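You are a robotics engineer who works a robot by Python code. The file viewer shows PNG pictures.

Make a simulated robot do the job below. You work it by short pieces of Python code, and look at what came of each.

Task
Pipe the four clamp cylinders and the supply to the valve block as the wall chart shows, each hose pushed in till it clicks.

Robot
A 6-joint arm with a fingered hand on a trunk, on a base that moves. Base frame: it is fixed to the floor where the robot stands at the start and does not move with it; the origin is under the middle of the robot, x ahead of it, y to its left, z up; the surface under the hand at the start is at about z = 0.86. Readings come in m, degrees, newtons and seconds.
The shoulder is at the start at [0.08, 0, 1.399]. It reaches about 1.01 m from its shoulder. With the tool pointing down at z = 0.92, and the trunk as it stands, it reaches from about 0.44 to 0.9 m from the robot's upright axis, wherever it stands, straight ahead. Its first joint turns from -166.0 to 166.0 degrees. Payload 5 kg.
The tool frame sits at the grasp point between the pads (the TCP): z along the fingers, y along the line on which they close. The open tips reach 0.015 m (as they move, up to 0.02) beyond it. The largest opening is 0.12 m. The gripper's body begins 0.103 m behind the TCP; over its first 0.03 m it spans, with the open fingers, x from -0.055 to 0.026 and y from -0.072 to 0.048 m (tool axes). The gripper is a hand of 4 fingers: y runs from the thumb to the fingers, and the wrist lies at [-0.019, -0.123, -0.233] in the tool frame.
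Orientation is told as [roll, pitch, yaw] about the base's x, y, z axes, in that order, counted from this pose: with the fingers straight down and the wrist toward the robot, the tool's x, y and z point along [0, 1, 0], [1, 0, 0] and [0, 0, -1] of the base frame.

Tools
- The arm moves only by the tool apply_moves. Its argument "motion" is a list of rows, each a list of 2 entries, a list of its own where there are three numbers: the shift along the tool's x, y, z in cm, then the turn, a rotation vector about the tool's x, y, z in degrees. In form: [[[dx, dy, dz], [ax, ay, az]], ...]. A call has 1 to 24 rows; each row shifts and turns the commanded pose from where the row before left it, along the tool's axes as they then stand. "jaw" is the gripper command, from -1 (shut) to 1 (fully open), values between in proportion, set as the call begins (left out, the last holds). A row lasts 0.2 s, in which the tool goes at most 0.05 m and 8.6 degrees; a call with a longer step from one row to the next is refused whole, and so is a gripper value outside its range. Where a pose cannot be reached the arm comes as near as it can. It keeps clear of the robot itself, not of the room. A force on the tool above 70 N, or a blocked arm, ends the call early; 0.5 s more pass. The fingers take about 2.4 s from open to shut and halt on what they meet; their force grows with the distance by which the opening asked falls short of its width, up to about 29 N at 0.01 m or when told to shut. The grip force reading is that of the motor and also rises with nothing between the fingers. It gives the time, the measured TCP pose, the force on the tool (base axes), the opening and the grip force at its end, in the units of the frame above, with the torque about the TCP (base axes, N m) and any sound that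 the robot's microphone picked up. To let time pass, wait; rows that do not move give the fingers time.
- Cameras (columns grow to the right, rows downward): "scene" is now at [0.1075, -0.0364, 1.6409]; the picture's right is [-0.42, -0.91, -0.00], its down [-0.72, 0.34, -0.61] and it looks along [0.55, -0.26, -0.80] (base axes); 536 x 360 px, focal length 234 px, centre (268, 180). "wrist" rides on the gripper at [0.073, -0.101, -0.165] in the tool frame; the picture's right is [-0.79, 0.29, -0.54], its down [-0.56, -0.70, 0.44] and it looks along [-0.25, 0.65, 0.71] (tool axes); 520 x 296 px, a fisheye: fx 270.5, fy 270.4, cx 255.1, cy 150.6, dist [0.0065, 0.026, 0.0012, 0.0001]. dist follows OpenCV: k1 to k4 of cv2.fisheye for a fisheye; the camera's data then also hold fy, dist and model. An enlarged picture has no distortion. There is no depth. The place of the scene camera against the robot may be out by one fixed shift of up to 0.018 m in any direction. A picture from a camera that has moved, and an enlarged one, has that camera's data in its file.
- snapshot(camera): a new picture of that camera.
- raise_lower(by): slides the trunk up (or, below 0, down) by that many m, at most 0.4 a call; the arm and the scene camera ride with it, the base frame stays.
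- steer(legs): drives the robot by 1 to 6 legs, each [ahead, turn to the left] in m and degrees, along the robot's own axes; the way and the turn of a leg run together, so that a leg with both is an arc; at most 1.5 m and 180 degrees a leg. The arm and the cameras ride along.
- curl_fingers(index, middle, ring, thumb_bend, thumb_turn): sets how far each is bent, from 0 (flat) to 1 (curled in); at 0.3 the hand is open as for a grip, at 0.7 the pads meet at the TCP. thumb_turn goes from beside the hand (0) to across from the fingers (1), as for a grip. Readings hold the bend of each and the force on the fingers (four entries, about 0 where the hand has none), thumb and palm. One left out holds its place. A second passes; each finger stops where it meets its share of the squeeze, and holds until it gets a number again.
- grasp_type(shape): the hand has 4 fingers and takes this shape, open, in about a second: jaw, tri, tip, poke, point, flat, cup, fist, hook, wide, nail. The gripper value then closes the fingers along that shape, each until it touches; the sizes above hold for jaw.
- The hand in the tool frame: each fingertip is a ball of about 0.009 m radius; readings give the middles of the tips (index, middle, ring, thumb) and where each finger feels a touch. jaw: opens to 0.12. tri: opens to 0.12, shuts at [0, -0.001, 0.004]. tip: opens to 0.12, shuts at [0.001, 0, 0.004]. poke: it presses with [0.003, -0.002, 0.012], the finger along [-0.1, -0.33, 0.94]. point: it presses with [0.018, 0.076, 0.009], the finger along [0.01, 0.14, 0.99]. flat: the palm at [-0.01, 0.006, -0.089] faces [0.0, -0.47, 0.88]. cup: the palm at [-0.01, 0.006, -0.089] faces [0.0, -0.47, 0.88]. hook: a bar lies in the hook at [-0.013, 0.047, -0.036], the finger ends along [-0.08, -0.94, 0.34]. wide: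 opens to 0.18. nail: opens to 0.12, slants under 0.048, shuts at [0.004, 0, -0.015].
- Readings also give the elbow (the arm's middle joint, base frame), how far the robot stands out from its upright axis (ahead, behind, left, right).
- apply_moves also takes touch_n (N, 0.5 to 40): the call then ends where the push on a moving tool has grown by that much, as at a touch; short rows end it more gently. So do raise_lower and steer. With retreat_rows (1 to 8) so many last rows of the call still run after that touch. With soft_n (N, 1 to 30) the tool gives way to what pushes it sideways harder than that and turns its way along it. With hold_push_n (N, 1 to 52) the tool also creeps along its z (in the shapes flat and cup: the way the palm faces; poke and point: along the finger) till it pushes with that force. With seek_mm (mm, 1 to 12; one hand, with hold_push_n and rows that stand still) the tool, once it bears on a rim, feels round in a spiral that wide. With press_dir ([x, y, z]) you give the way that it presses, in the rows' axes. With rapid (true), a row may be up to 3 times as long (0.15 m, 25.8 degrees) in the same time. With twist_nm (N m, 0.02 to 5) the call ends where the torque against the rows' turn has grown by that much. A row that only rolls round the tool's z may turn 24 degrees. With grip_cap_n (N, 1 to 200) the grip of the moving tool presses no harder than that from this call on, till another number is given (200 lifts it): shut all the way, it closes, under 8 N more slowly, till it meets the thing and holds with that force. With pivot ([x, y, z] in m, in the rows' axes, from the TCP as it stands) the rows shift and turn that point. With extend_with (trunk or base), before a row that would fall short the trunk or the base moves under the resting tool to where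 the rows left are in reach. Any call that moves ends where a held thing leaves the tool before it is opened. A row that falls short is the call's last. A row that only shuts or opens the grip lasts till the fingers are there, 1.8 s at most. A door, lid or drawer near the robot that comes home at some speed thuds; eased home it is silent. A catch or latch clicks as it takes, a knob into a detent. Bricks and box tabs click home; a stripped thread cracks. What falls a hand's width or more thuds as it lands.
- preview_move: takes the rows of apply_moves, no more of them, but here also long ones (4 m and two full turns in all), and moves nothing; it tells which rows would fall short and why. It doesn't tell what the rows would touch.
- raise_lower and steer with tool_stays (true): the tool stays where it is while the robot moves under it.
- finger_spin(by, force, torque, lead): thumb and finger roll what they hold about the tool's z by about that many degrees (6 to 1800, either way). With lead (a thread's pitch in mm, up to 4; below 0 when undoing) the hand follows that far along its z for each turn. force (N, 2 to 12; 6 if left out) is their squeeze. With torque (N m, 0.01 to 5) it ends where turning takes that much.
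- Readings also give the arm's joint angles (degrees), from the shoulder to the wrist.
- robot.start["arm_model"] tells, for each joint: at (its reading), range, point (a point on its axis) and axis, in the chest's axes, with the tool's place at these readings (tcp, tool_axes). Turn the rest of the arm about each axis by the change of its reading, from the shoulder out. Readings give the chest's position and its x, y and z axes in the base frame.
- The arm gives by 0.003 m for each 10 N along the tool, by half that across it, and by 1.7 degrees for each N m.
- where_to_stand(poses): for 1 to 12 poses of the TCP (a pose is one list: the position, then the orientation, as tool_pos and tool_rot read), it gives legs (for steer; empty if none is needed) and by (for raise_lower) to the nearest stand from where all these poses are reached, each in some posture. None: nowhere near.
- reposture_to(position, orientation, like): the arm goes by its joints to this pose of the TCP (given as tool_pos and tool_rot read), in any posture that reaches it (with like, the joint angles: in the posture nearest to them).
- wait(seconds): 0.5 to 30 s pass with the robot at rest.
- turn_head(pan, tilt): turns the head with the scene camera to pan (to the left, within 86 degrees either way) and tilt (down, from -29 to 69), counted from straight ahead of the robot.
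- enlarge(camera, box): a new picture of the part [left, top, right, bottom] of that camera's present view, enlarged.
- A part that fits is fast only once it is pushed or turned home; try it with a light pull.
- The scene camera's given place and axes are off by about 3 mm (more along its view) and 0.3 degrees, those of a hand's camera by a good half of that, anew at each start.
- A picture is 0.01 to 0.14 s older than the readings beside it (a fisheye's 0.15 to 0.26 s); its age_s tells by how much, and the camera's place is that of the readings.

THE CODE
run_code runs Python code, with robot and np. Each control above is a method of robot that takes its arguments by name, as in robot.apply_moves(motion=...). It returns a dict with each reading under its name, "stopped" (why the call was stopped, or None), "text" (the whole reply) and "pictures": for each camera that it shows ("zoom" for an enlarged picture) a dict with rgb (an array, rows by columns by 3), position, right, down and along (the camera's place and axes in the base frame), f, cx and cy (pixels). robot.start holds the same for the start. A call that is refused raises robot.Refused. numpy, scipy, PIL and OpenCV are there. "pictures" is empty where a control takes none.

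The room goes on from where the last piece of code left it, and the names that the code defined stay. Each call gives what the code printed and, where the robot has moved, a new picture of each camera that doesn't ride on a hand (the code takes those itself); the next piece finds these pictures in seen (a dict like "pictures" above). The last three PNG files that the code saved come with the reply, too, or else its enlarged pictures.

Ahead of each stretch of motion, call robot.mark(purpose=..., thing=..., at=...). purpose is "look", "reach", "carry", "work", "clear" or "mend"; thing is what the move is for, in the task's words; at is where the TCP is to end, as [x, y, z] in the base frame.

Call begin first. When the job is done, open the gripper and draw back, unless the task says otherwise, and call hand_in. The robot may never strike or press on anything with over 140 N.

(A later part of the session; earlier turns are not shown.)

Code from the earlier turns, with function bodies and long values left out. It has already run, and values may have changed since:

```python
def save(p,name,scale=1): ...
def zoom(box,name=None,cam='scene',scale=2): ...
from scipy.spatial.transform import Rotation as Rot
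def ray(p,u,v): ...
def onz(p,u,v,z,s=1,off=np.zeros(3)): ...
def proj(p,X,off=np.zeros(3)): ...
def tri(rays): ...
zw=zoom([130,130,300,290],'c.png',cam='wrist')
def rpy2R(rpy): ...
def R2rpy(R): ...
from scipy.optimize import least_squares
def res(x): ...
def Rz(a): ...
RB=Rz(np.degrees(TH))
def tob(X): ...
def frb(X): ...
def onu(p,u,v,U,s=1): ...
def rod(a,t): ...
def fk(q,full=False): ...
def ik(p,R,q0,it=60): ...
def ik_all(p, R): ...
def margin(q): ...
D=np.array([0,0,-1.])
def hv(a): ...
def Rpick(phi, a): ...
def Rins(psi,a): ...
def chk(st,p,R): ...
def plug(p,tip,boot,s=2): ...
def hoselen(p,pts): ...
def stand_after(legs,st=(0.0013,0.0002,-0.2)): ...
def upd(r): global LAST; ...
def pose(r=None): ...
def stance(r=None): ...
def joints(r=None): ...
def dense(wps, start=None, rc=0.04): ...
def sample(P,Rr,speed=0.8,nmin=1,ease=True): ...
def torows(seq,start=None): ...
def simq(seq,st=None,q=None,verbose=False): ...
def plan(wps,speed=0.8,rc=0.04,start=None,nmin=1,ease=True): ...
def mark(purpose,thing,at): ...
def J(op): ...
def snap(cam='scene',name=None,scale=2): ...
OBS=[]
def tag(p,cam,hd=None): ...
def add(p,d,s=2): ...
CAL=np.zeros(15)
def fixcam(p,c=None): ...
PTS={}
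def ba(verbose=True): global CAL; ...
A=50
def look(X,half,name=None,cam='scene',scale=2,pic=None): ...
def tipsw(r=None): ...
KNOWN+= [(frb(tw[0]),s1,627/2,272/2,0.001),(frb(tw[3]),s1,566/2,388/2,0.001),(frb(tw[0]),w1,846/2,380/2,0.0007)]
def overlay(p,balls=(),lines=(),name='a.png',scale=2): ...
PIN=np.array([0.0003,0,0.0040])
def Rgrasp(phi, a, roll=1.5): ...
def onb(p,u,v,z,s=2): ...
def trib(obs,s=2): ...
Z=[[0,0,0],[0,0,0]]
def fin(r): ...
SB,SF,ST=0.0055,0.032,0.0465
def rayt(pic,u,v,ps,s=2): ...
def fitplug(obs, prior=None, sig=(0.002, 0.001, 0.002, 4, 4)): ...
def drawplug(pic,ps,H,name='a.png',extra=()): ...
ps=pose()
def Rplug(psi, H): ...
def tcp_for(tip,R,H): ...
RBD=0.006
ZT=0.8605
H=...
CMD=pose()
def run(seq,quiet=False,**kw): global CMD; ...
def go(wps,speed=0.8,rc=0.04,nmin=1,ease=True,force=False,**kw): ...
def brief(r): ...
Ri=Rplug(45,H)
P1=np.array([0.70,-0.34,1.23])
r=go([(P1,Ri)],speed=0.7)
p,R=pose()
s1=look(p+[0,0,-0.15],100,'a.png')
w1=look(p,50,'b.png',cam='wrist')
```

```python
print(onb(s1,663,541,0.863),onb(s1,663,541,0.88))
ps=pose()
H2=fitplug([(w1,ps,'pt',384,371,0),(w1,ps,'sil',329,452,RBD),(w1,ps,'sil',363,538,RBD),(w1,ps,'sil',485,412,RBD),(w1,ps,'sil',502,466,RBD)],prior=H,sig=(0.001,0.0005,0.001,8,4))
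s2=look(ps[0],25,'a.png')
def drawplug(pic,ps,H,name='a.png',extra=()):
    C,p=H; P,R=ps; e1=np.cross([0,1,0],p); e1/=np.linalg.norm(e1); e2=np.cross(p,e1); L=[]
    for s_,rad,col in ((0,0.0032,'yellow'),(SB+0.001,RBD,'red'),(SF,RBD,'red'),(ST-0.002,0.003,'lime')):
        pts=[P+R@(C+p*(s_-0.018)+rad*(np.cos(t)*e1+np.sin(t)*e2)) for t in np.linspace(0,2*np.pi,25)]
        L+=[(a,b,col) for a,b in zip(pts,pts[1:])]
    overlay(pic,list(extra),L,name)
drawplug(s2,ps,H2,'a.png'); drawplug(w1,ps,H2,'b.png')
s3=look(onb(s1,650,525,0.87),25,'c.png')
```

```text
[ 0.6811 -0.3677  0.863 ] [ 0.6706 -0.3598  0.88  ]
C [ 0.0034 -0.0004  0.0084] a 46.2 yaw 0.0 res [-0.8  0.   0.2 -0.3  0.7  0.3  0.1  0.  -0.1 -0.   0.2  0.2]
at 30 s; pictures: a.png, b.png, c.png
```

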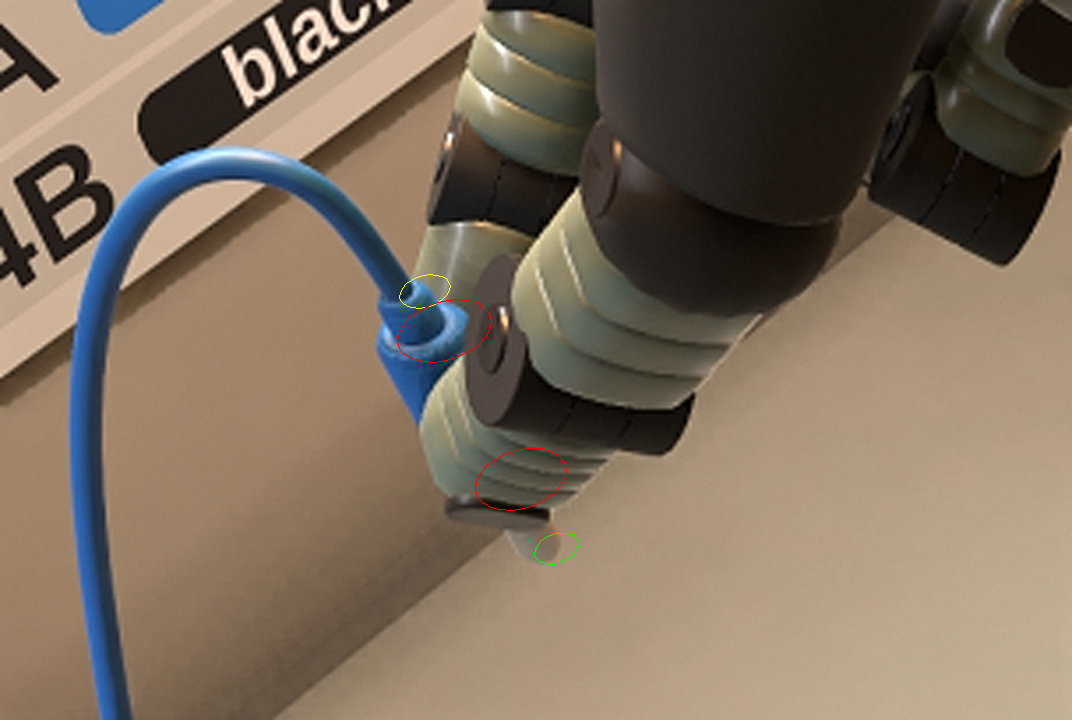

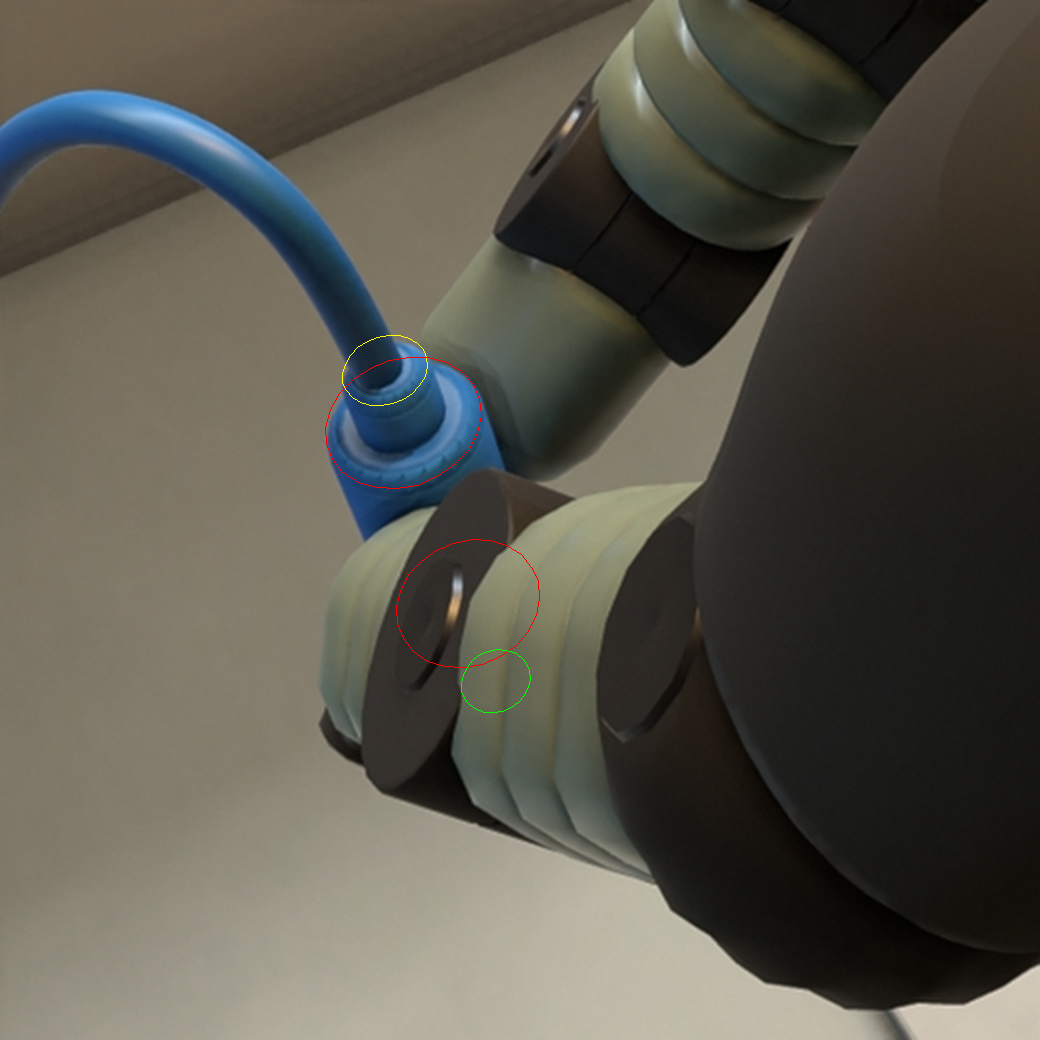

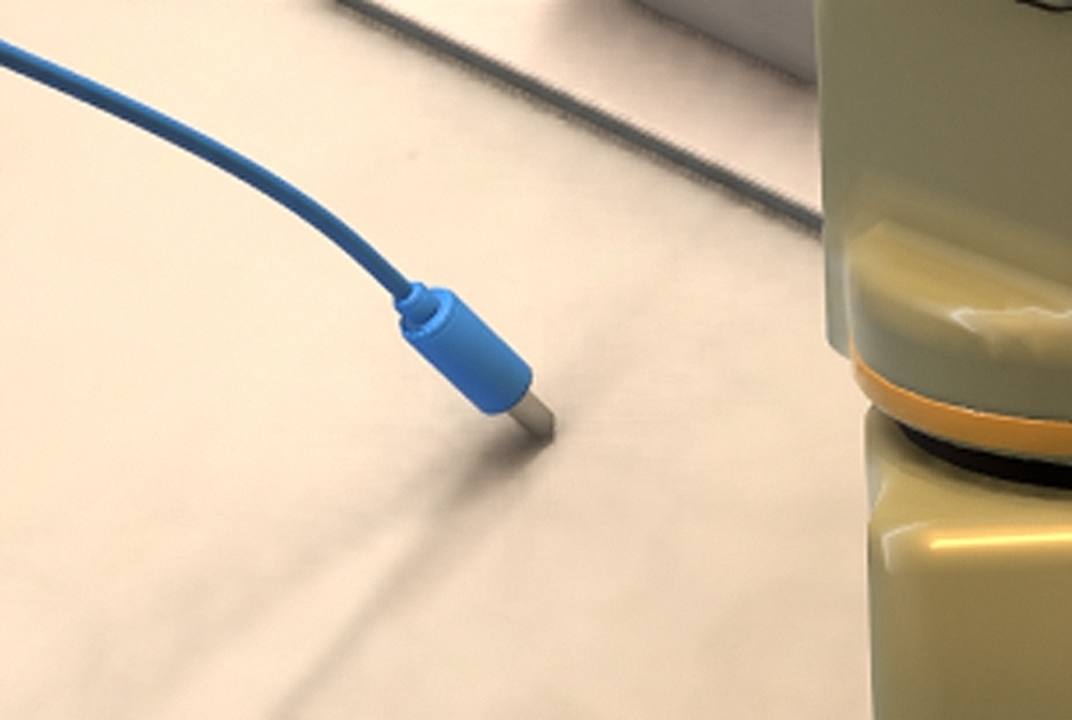

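```python
mark('carry','blue hose',P1)
st=stance()
r=upd(robot.steer(legs=[[0,-90-st[2]]],tool_stays=True)); print(r['text']); print(stance(),pose()[0])
r=upd(robot.turn_head(pan=62,tilt=47)); CMD=pose(); print(stance(),pose()[0])
```

```text
time_s: 41.6
tool_pos: [0.4685, -0.6095, 1.2281]
tool_rot: [41.2, -2.9, -71.9]
ft_force: [0.9, -0.1, -0.3]
wrist_torque: [-0.04, -0.01, 0.0]
opening: 0.0
gripper_force: 9.5
shape: tip
bend: [0.68, 0.96, 0.98, 0.7, 1.0]
finger forces: [0.0, 0.0, 0.1, 0.0, 0.0, 0.1]
fingertips: [[0.004, 0.0048, 0.0042], [-0.0117, -0.0048, -0.0612], [-0.0331, -0.008, -0.0712], [0.0002, -0.01, 0.0036]]
joint angles: [0.3, 37.9, 0.0, 114.8, 36.9, -104.0, 33.5]
elbow: [0.2261, -0.3533, 1.1013]
trunk travel left (down, up): [-0.678, 0.162]
robot x, y, heading: [0.1445, 0.005, -76.9]
stands out: [0.721, 0.296, 0.338, 0.338]
chest position: [0.1478, 0.0011, 1.3993]
chest axes: [[0.2243, -0.9745, -0.0001], [0.9745, 0.2243, 0.0], [0.0, -0.0001, 1.0]]
head pan, tilt: [-83.9, 52.0]
heard: thud
stopped in leg 1: the held thing left the tool; the commanded pose is now the measured one
(np.float64(0.135850865704653), np.float64(0.058228792596930416), np.float64(-54.2633552888558), np.float64(1.3993)) [ 0.6679 -0.3806  1.2281]
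(np.float64(0.13594306914473944), np.float64(0.058267503391758554), np.float64(-54.2633552888558), np.float64(1.3993)) [ 0.6681 -0.3805  1.2281]
at 44 s; pictures: scene
```

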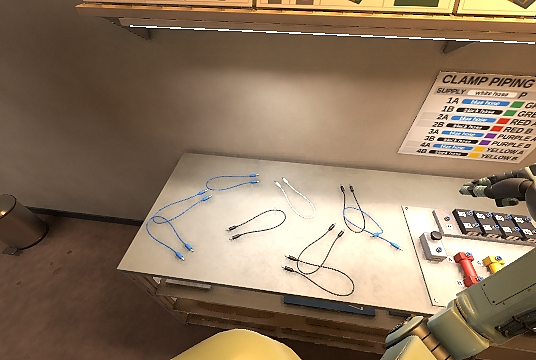

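```python
s1=look([0.76,-0.27,0.865],45,'a.png')
s2=look([0.65,-0.1,0.865],55,'b.png')
s3=look([0.78,0.3,0.865],75,'c.png')
Wn=tag(snap('wrist'),'wrist')
p,R=pose()
Mw=np.column_stack([Wn['right'],Wn['down'],Wn['along']])
print(R.T@(tob(Wn['position'])-p), R.T@RB.T@Mw)
for w_,T_,R_ in ((zw,tob(robot.start['tool_pos']),RB.T@rpy2R(robot.start['tool_rot'])),):
    print(R_.T@(tob(w_['position'])-T_), R_.T@RB.T@np.column_stack([w_['right'],w_['down'],w_['along']]))
```

```text
[ 0.0739 -0.1008 -0.1661] [[-0.788  -0.5607 -0.2544]
 [ 0.2876 -0.7005  0.6531]
 [-0.5443  0.4415  0.7132]]
[ 0.0729 -0.1007 -0.164 ] [[-0.7879 -0.5615 -0.2532]
 [ 0.2882 -0.6995  0.6539]
 [-0.5443  0.4421  0.713 ]]
at 48 s; pictures: a.png, b.png, c.png
```

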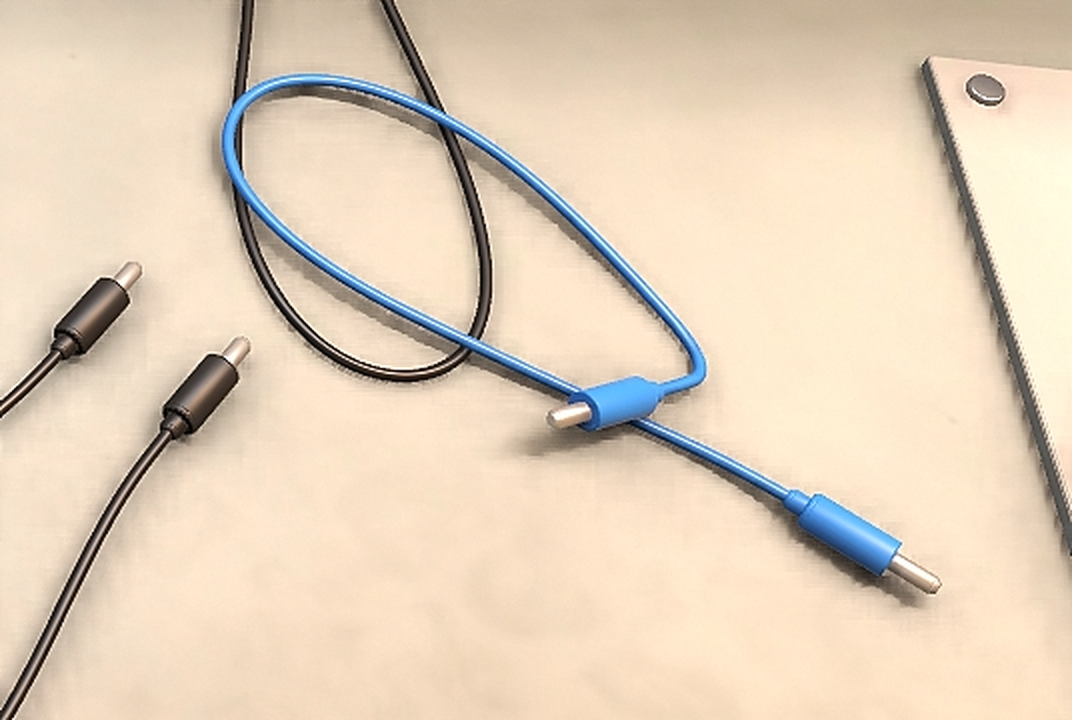

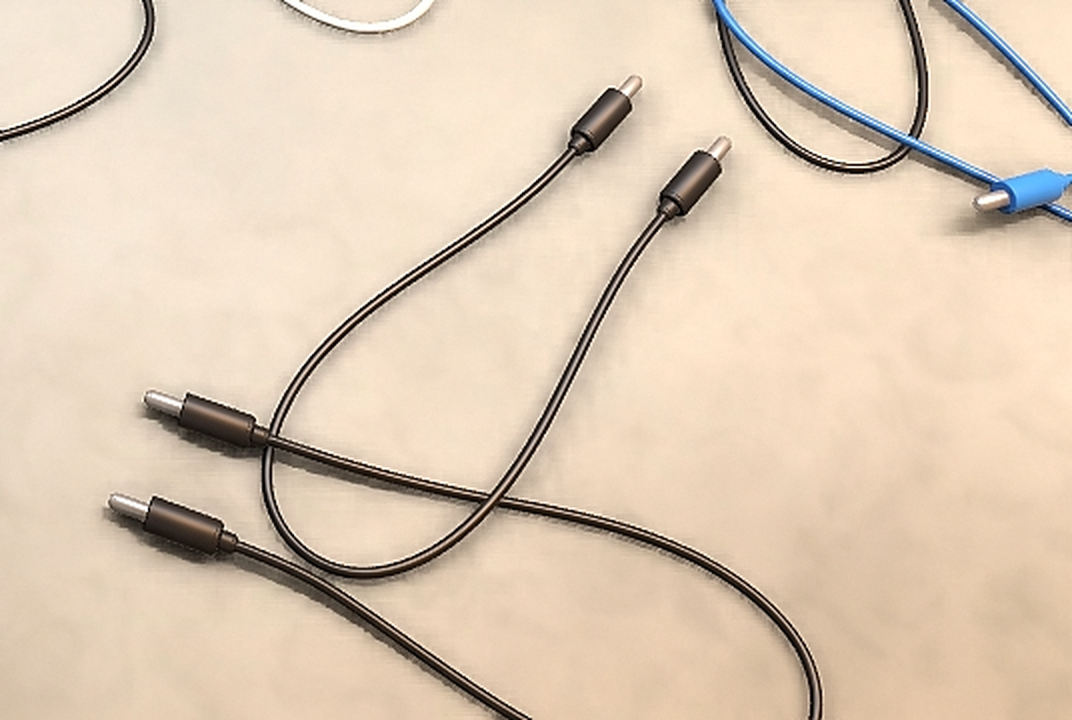

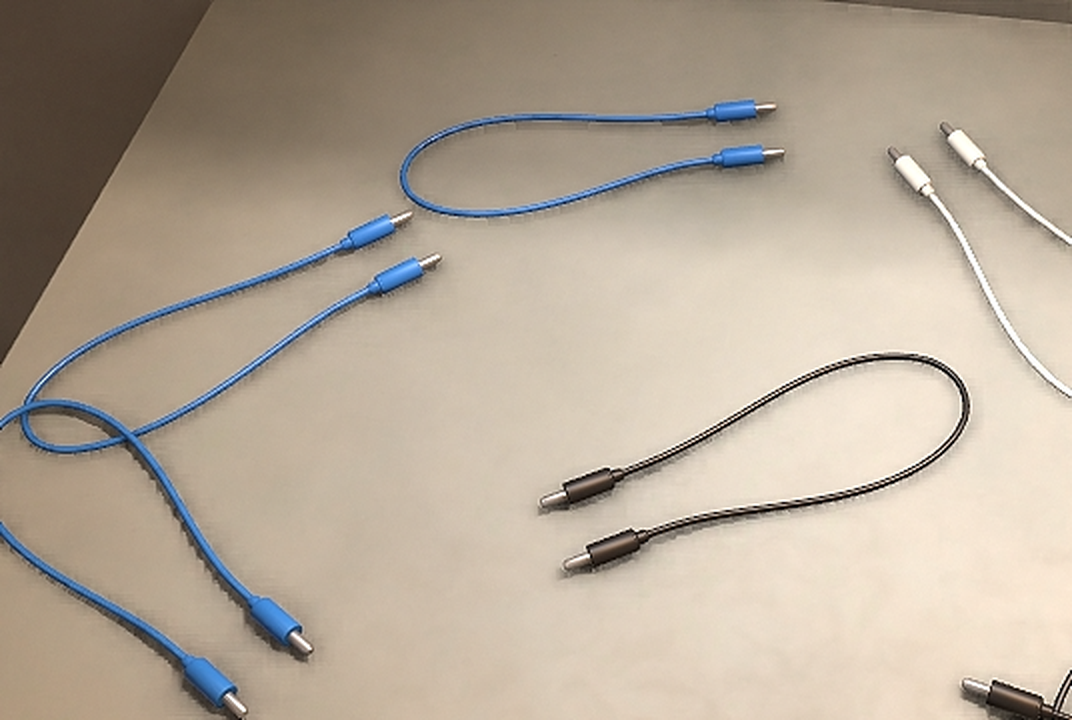

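```python
ZP=ZT+RBD
def plugpose(pic,tip,boot,z=None):
    z=z or ZP; a=onb(pic,*tip,z); b=onb(pic,*boot,z); d=a-b; L=np.linalg.norm(d); phi=np.degrees(np.arctan2(d[1],d[0]))
    c=(a+b)/2+hv(phi)*(0.018-0.0228); print('plug',c,'phi %.1f len %.4f'%(phi,L)); return c,phi
c,phi=plugpose(s1,(938,587),(787,496))
PL2={'b1b':plugpose(s3,(783,153),(711,160)),'b2b':plugpose(s3,(440,258),(367,290)),'b3a':plugpose(s3,(310,651),(252,599)),'b3b':plugpose(s3,(244,713),(184,657)),'k1a':plugpose(s3,(540,503),(623,473)),'k1b':plugpose(s3,(564,567),(648,536)),'wb':plugpose(s3,(891,148),(932,194))}
A=56
for v in (-0.25,-0.3,-0.35,-0.4):
    for z in (1.4,1.33):
        st=(0.14,v,-90,z)
        def mg(p,R):
            s=chk(st,p,R); return int(margin(s[0])) if s else None
        print(v,z,'pick',mg(c,Rpick(phi,A)),'pre',mg(c+[0,0,0.12],Rpick(phi,A)),'lay',[mg([0.58,-1.1,1.28],Rins(ps_,52)) for ps_ in (-30,0)],'gA',[mg(PTS['gA']+[0,0,0.02],Rins(ps_,50)) for ps_ in (-45,-20,0)],'pick2',mg([0.57,-1.06,0.87],Rpick(-90,A)),'1A',[mg(PTS['1A']+[0,0,0.02],Rins(ps_,50)) for ps_ in (30,60,90)])
```

```text
plug [ 0.7094 -0.3524  0.8665] phi -123.1 len 0.0459
plug [0.9484 0.2113 0.8665] phi -74.8 len 0.0460
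plug [0.8255 0.3976 0.8665] phi -50.6 len 0.0462
plug [0.6041 0.3897 0.8665] phi -120.7 len 0.0457
plug [0.5691 0.411  0.8665] phi -120.4 len 0.0470
plug [0.7018 0.2493 0.8665] phi 121.1 len 0.0466
plug [0.6663 0.2275 0.8665] phi 120.8 len 0.0459
plug [0.9478 0.0987 0.8665] phi 40.0 len 0.0463
-0.25 1.4 pick 18 pre 9 lay [36, 42] gA [31, 47, 53] pick2 33 1A [59, 50, None]
-0.25 1.33 pick 13 pre 5 lay [33, 39] gA [24, 38, 45] pick2 51 1A [49, 41, None]
-0.3 1.4 pick 16 pre 6 lay [28, 33] gA [26, 43, 47] pick2 52 1A [58, 49, None]
-0.3 1.33 pick 10 pre 2 lay [24, 28] gA [19, 34, 40] pick2 66 1A [48, 41, 31]
-0.35 1.4 pick 17 pre 4 lay [21, 25] gA [21, 39, 43] pick2 65 1A [55, 49, 36]
-0.35 1.33 pick 8 pre 0 lay [16, 20] gA [15, 31, 35] pick2 67 1A [46, 40, 29]
-0.4 1.4 pick None pre 3 lay [15, 19] gA [17, 35, 39] pick2 69 1A [52, 49, 36]
-0.4 1.33 pick 8 pre None lay [10, 13] gA [11, 27, 31] pick2 58 1A [44, 40, 28]
at 48 s; pictures: none, as the robot has not moved
```

```python
CW=np.array([0.0732,-0.1008,-0.1650]); MW=np.array([[-0.788,-0.5611,-0.2538],[0.2879,-0.7000,0.6535],[-0.5443,0.4418,0.7131]])
U_,_,V_=np.linalg.svd(MW); MW=U_@V_
def wpose(w):
    M=RB.T@np.column_stack([w['right'],w['down'],w['along']]); R=M@MW.T; U_,_,V_=np.linalg.svd(R); R=U_@V_
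    return tob(w['position'])-R@CW,R
Rg=Rgrasp(phi,A,1.0)
mark('reach','blue hose',c)
r=go([(c+[0,0,0.11],Rg)],jaw=J(0.028),grip_cap_n=7)
st=stance()
r=upd(robot.steer(legs=[[0,-90-st[2]],[0.385,0]],tool_stays=True)); brief(r); print(stance(),r['stands out'],r['robot x, y, heading'])
Wn=tag(snap('wrist'),'wrist'); print(wpose(Wn)[0],pose()[0],CMD[0])
```

```text
t 51.3 p [ 0.7099 -0.3535  0.9782] F [-0.3 -0.1  0. ] grip 0.1 q [-41.   24.2  85.4 -58.  -79.5  -5. ] stop: None []
  err mm [ 0.5 -1.   1.7] deg 0.38
t 64.5 p [ 0.7094 -0.3516  0.9775] F [-1.1  0.5 -1. ] grip 0.1 q [-116.2   40.1   57.9  -65.5 -108.3   22.5] stop: None []
(np.float64(0.1347846203346856), np.float64(-0.32723703354179623), np.float64(-90.11095850385351), np.float64(1.3987)) [0.296, 0.296, 0.668, 0.338] [-0.0066, -0.3528, -112.9]
[ 0.7081 -0.3526  0.9777] [ 0.7094 -0.3516  0.9775] [ 0.7094 -0.3524  0.9765]
at 65 s; pictures: scene
```

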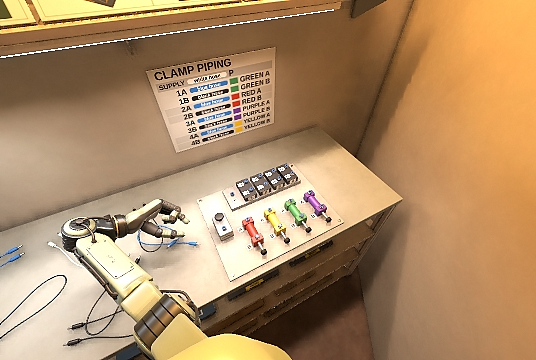

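```python
CMD=pose()
sv=look([0.80,-0.69,0.91],45,'a.png')
sc=look([0.64,-0.68,0.90],60,'b.png')
sp=look(c+[0,0,0.04],40,'c.png')
```

```text
at 65 s; pictures: a.png, b.png, c.png
```

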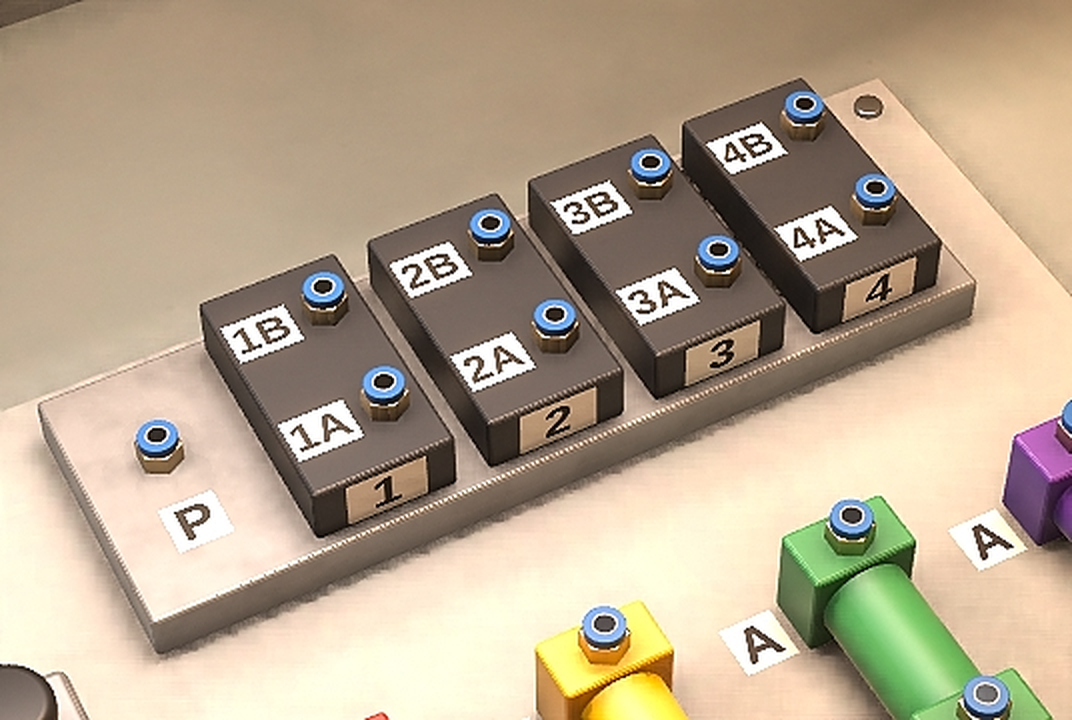

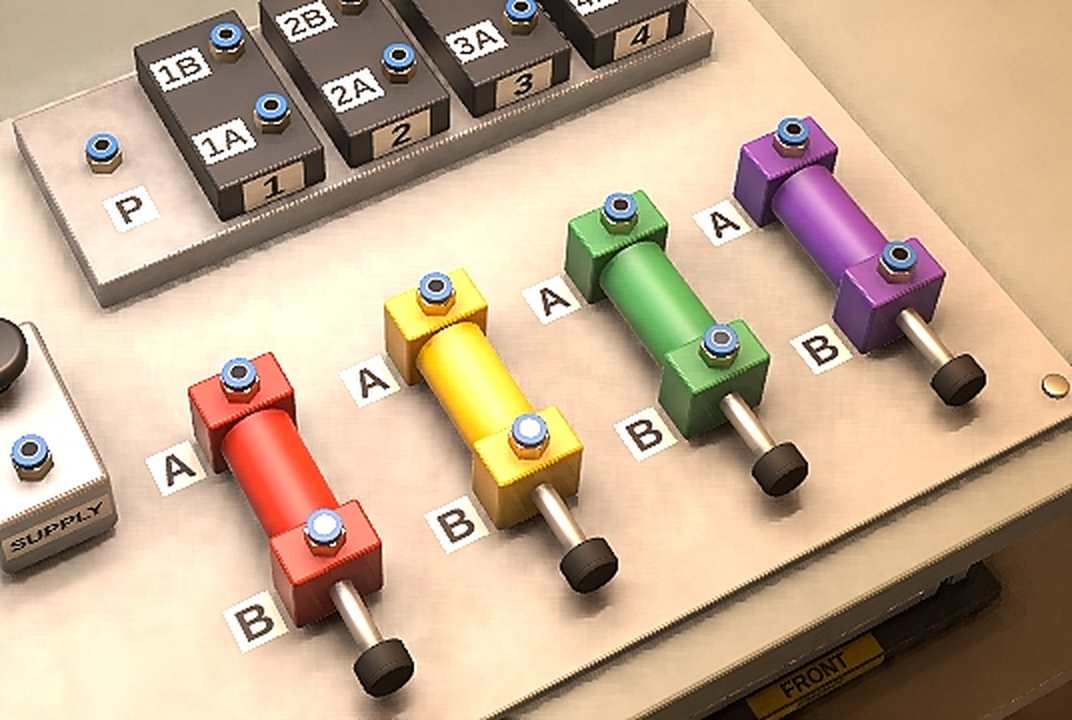

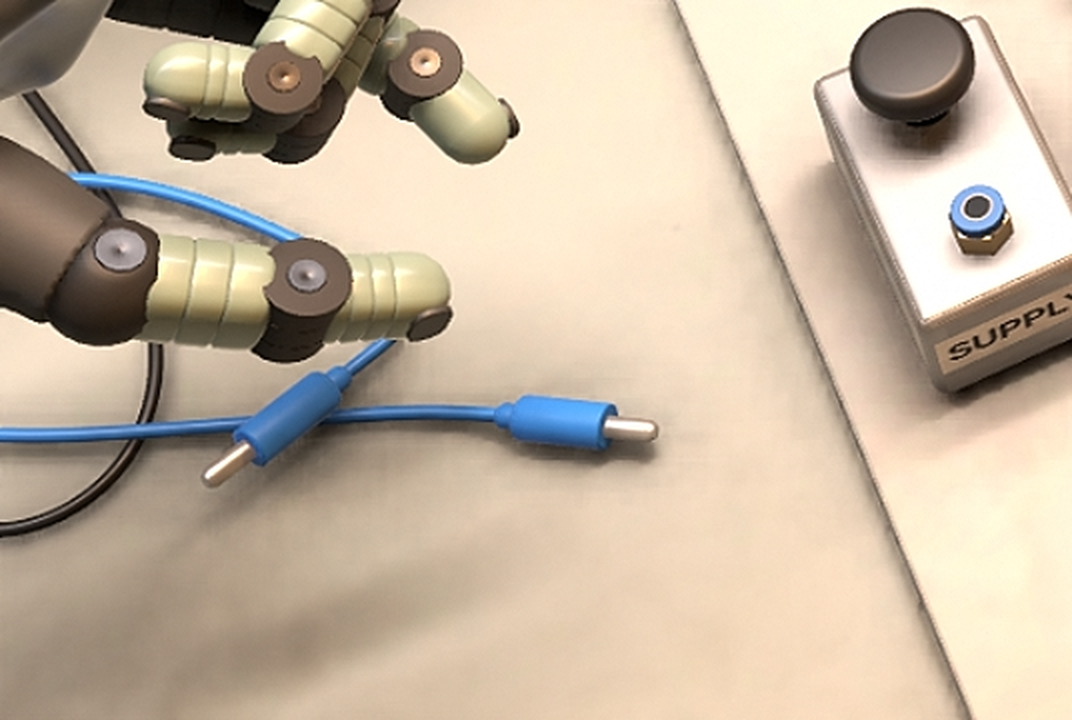

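```python
Wn=tag(snap('wrist','a.png'),'wrist')
wp=look(c,45,'b.png',cam='wrist')
wb=look([0.72,-0.62,0.91],70,'c.png',cam='wrist')
```

```text
at 65 s; pictures: a.png, b.png, c.png
```

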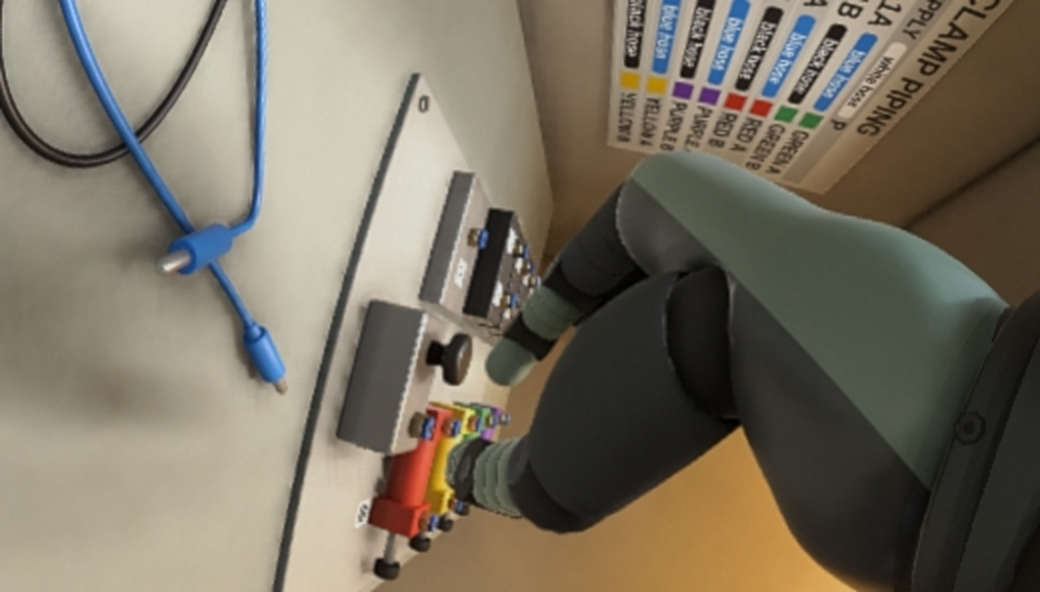

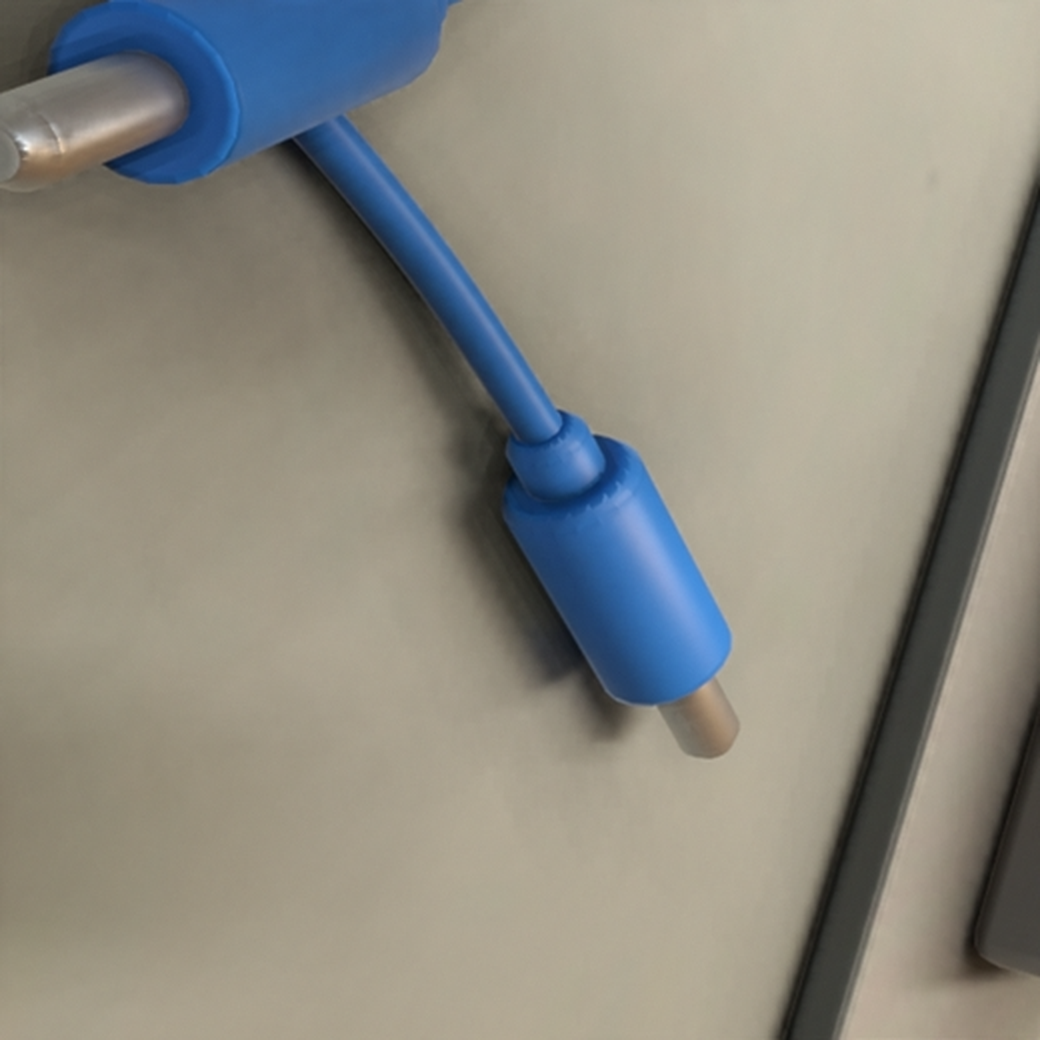

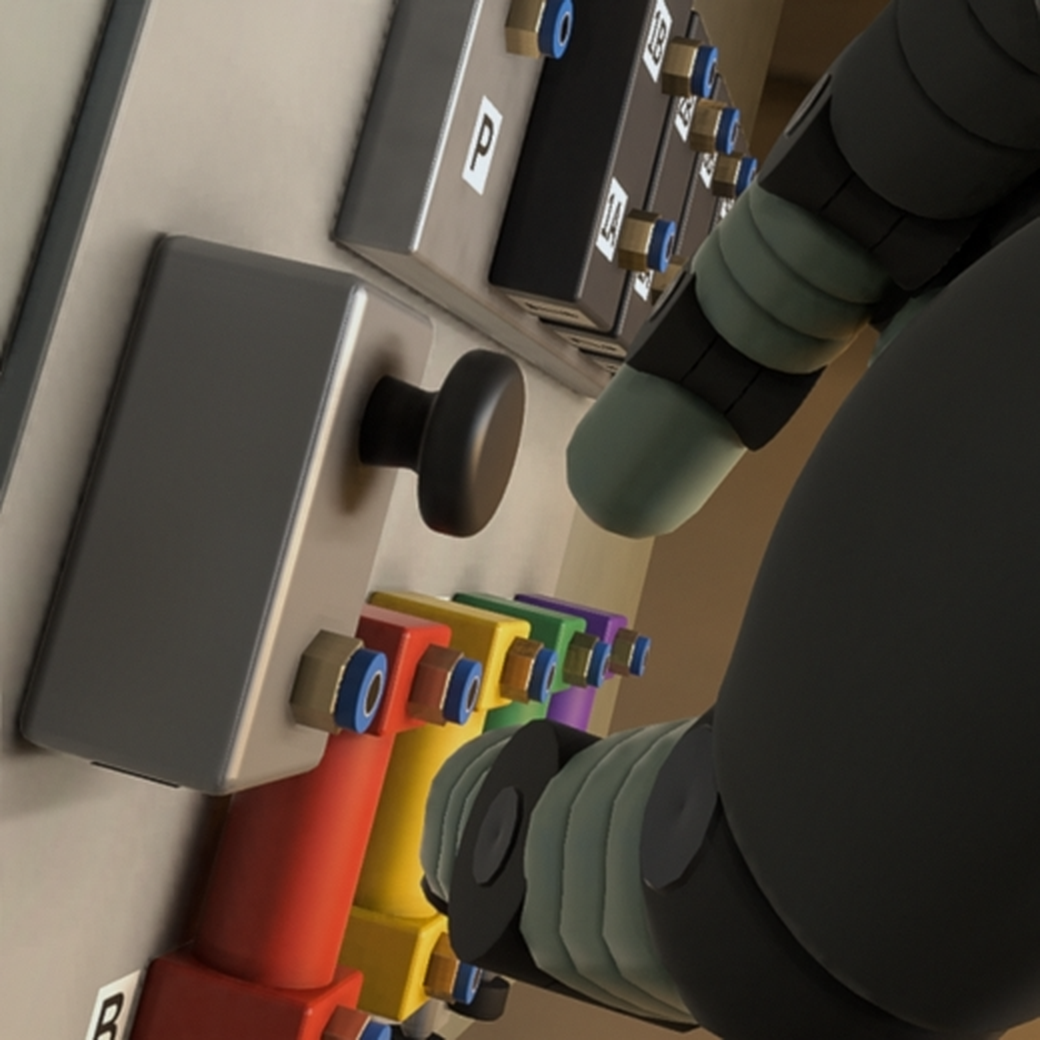

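```python
add(sv,{'P':(157,435),'1B':(324,286),'2B':(491,223),'3B':(651,162),'4B':(805,104),'1A':(384,381),'2A':(556,313),'3A':(718,249),'4A':(876,187),'yA':(604,625),'gA':(851,516),'gB':(987,693)})
add(sc,{'rA':(238,372),'yA':(436,286),'gA':(620,206),'pA':(793,129),'rB':(324,525),'yB':(530,430),'gB':(721,339),'pB':(899,254),'S':(30,450),'labA':(175,468),'labB':(254,624)})
add(sp,{'S':(976,207),'c_tip':(655,430),'c_boot':(499,414)})
add(wb,{'P':(563,27),'1B':(710,73),'2B':(734,133),'3B':(751,178),'1A':(667,247),'S':(373,692),'rA':(472,693),'yA':(549,676),'gA':(604,665),'pA':(645,657),'yB':(475,986)})
add(wp,{'c_tip':(711,735),'c_boot':(547,430)})
tw=tipsw()
KNOWN+=[(frb(tw[0]),sp,474/2,131/2,0.0012),(frb(tw[3]),sp,419/2,288/2,0.0012)]
CAL=np.r_[CAL,np.zeros(3)]
PRI=np.r_[[0.008]*3,0.003,0.003,0.005,[np.radians(0.25)]*3,0.0012,0.0012,0.002,[np.radians(0.15)]*3,[0.008]*3]
def fixcam(p,c=None,sh=None):
    c=CAL if c is None else c
    M=np.column_stack([p['right'],p['down'],p['along']]); q=dict(p)
    if p['cam']=='scene': pos=p['position']+Rz(p['hd'])@c[0:3]+M@c[3:6]+c[15:18]; M=M@Rot.from_rotvec(c[6:9]).as_matrix()
    else: pos=p['position']+M@c[9:12]; M=M@Rot.from_rotvec(c[12:15]).as_matrix()
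    if sh is None: sh=SHOT.get(shot(p))
    if sh is not None: pos=pos+sh[:3]; M=Rot.from_rotvec(sh[3:]).as_matrix()@M
    q.update(position=pos,right=M[:,0],down=M[:,1],along=M[:,2]); return q
def shot(p): return tuple(np.round(p['position'],4))+tuple(np.round(p['along'],3))
SHOT={}
SS=np.r_[[0.0006]*3,[np.radians(0.04)]*3]
def ba(verbose=True):
    global CAL
    names=sorted({o[0] for o in OBS}); ix={n:i for i,n in enumerate(names)}; nc=len(CAL)
    X0=[]
    for n in names:
        if n in PTS: X0.append(PTS[n])
        else:
            o=[o for o in OBS if o[0]==n][0]; X0.append(tob(onz(fixcam(o[1]),o[2],o[3],0.9)))
    pics={id(o[1]):o[1] for o in OBS}; pics.update({id(k[1]):k[1] for k in KNOWN})
    shots=sorted({shot(p) for p in pics.values()}); si={s_:i for i,s_ in enumerate(shots)}; ps_={k:si[shot(p)] for k,p in pics.items()}; nx=3*len(names)
    grp={k:[o for o in OBS if id(o[1])==k] for k in pics}
    def f(x):
        c=x[:nc]; X=x[nc:nc+nx].reshape(-1,3); S=x[nc+nx:].reshape(-1,6); r=[c/PRI,(S/SS).ravel()]; fc={k:fixcam(p,c,S[ps_[k]]) for k,p in pics.items()}
        for k,os_ in grp.items():
            if not os_: continue
            q=fc[k]; Xb=X[[ix[o[0]] for o in os_]]@RB.T-q['position']; dz=Xb@q['along']
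            uv=np.c_[q['cx']+q['f']*(Xb@q['right'])/dz,q['cy']+q['f']*(Xb@q['down'])/dz]-np.array([o[2:4] for o in os_]); dist=dz[:,None]
            r.append((uv*dist/q['f']/np.hypot(0.0002,0.6*dist/q['f'])).ravel())
        for Xb,p,u,v,sg in KNOWN:
            r.append((proj(fc[id(p)],Xb)-[u,v])*np.linalg.norm(Xb-p['position'])/p['f']/sg)
        for g in (['1A','2A','3A','4A','1B','2B','3B','4B'],['rA','yA','gA','pA','rB','yB','gB','pB'],['screwFL','screwBL'],['labA','labB']):
            z=np.array([X[ix[n]][2] for n in g]); r.append((z-z.mean())/0.0002)
        r.append(np.array([(X[ix[n]][2]-ZP)/0.001 for n in names if n.endswith('_tip') or n.endswith('_boot')]))
        return np.concatenate(r)
    s=least_squares(f,np.r_[CAL,np.ravel(X0),np.zeros(6*len(shots))],x_scale=0.001)
    CAL=s.x[:nc]; cov=np.linalg.pinv(s.jac.T@s.jac); sd=np.sqrt(np.diag(cov))
    for n in names: PTS[n]=s.x[nc:nc+nx].reshape(-1,3)[ix[n]]
    for s_ in shots: SHOT[s_]=s.x[nc+nx:].reshape(-1,6)[si[s_]]
    if verbose:
        print('cal',CAL,'rms',np.sqrt(np.mean(s.fun**2)),'max',np.abs(s.fun).max())
        for n in names: print(n,PTS[n],np.round(sd[nc:nc+nx].reshape(-1,3)[ix[n]]*1000,1))
        print(np.array(list(SHOT.values()))*1000)
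    return s
s=ba()
```

```text
cal [ 0.0014  0.0016  0.0022 -0.0005 -0.0011  0.0013 -0.0019  0.0019  0.0018  0.0013  0.0022 -0.0018  0.0016  0.0028  0.0026 -0.007   0.003   0.0022] rms 0.634958427138739 max 2.4837743146895566
1A [ 0.7955 -0.6399  0.9262] [0.8 0.8 0.6]
1B [ 0.8458 -0.6398  0.9262] [0.9 0.8 0.6]
2A [ 0.7955 -0.7064  0.9262] [0.9 0.9 0.6]
2B [ 0.8455 -0.7064  0.9263] [0.9 0.9 0.6]
3A [ 0.7951 -0.7724  0.9262] [1.  1.  0.6]
3B [ 0.8456 -0.7729  0.9262] [1.  1.1 0.6]
4A [ 0.7949 -0.839   0.9262] [1.1 1.2 0.6]
4B [ 0.8453 -0.8392  0.9262] [1.2 1.2 0.6]
P [ 0.831  -0.5673  0.901 ] [0.8 0.7 0.6]
S [ 0.6803 -0.4765  0.9207] [0.5 0.4 0.5]
b4a_boot [ 0.6758 -0.3276  0.8654] [0.4 0.4 0.4]
b4a_tip [ 0.6318 -0.3395  0.8649] [0.5 0.4 0.4]
b4b_boot [ 0.6863 -0.3668  0.866 ] [0.4 0.4 0.4]
b4b_tip [ 0.642  -0.3787  0.8655] [0.4 0.4 0.4]
c_boot [ 0.7155 -0.3427  0.8667] [0.5 0.5 0.5]
c_tip [ 0.689  -0.3792  0.8687] [0.5 0.5 0.5]
gA [ 0.6747 -0.7538  0.9188] [0.8 0.9 0.6]
gB [ 0.594  -0.7538  0.9189] [0.9 0.9 0.6]
labA [ 0.6741 -0.533   0.8697] [0.6 0.5 0.5]
labB [ 0.5935 -0.5327  0.8698] [0.6 0.5 0.5]
pA [ 0.6745 -0.8476  0.9189] [1.  1.2 0.6]
pB [ 0.5939 -0.8473  0.9189] [1.  1.2 0.6]
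rA [ 0.6752 -0.5668  0.9189] [0.6 0.6 0.6]
rB [ 0.5944 -0.5666  0.9189] [0.7 0.6 0.6]
screwBL [ 0.8813 -0.4414  0.8707] [0.9 0.6 0.6]
screwFL [ 0.5295 -0.4402  0.8707] [0.6 0.5 0.5]
yA [ 0.6749 -0.6602  0.9188] [0.7 0.7 0.6]
yB [ 0.5933 -0.6593  0.9191] [0.7 0.7 0.6]
[[-0.0264 -0.0117 -0.0599 -0.0693  0.3289  0.3719]
 [ 0.0423  0.1007  0.1003 -0.1364 -0.1209  0.3515]
 [-0.1091 -0.0857 -0.1353  0.0374  0.0448 -0.0867]
 [ 0.0536  0.0137  0.1073  0.0585 -0.3668 -0.7274]
 [-0.5975  0.0698 -0.1106  0.0692  0.3388 -0.1825]
 [ 0.3998  0.0774 -0.1192  0.1087 -0.2227 -0.0989]
 [ 0.694   0.0573  0.0465 -0.0604 -0.1293  0.3632]
 [-0.7323  0.6479  0.5855  0.0501  0.2384  0.0094]]
at 65 s; pictures: none, as the robot has not moved
```

```python
def still(n,**kw):
    return upd(robot.apply_moves(motion=[Z]*n,**kw))
def pinch(c,phi,a,roll=4.0,zt=None,op=0.022,over=0.0035,cap=7,speed=0.5,via=()):
    zt=ZT if zt is None else zt
    Rg=Rgrasp(phi,a,roll); dn=0.0042*np.sin(np.radians(a))+0.012*np.cos(np.radians(a))
    cc=np.array([c[0],c[1],zt+dn-over]); tgt=cc-Rg@PIN
    r=go(list(via)+[(tgt+[0,0,0.02],Rg),(tgt,Rg)],speed=speed,rc=0.01,jaw=J(op)); fin(r)
    r=still(4,jaw=-1,grip_cap_n=cap); fin(r)
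    for _ in range(3):
        if r['gripper_force']>0.3*cap: break
        r=still(2); fin(r)
    return r
d=PTS['c_tip']-PTS['c_boot']; phi=np.degrees(np.arctan2(d[1],d[0])); c=PTS['c_boot']+hv(phi)*0.018; print(phi,c)
mark('reach','blue hose',c)
r=pinch(c,phi,56)
s1=look(c,30,'a.png'); w1=look(c,40,'b.png',cam='wrist')
```

```text
-126.00775489965766 [ 0.705  -0.3573  0.8667]
t 66.4 p [ 0.7066 -0.3529  0.8712] F [ 0.6 -0.2  2.4] grip 0.0 q [-116.1   47.9   23.5  -61.2  -98.2   49.6] stop: None []
  err mm [-0.1  1.7  1.5] deg 0.42
  tips [0.0019, 0.0197, 0.0046] [-0.0019, -0.0213, 0.003] ff [0.0, 0.1, 0.1, 0.0, 2.0, 0.1] touch [None, None, None, [0.002, -0.0251, 0.0152]] open 0.0232 grip 0.0 F [ 0.6 -0.2  2.4] z 0.8683 0.8698 t 66.4 None []
  tips [0.003, 0.0118, 0.0048] [-0.0012, -0.0139, 0.0027] ff [7.8, 0.0, 0.0, 0.0, 4.0, 0.0] touch [[0.0033, 0.0112, 0.0109], None, None, [0.0016, -0.0083, 0.007]] open 0.0064 grip 6.8 F [-0.1 -0.1  3.5] z 0.8676 0.8706 t 67.7 None []
at 68 s; pictures: scene, a.png, b.png
```

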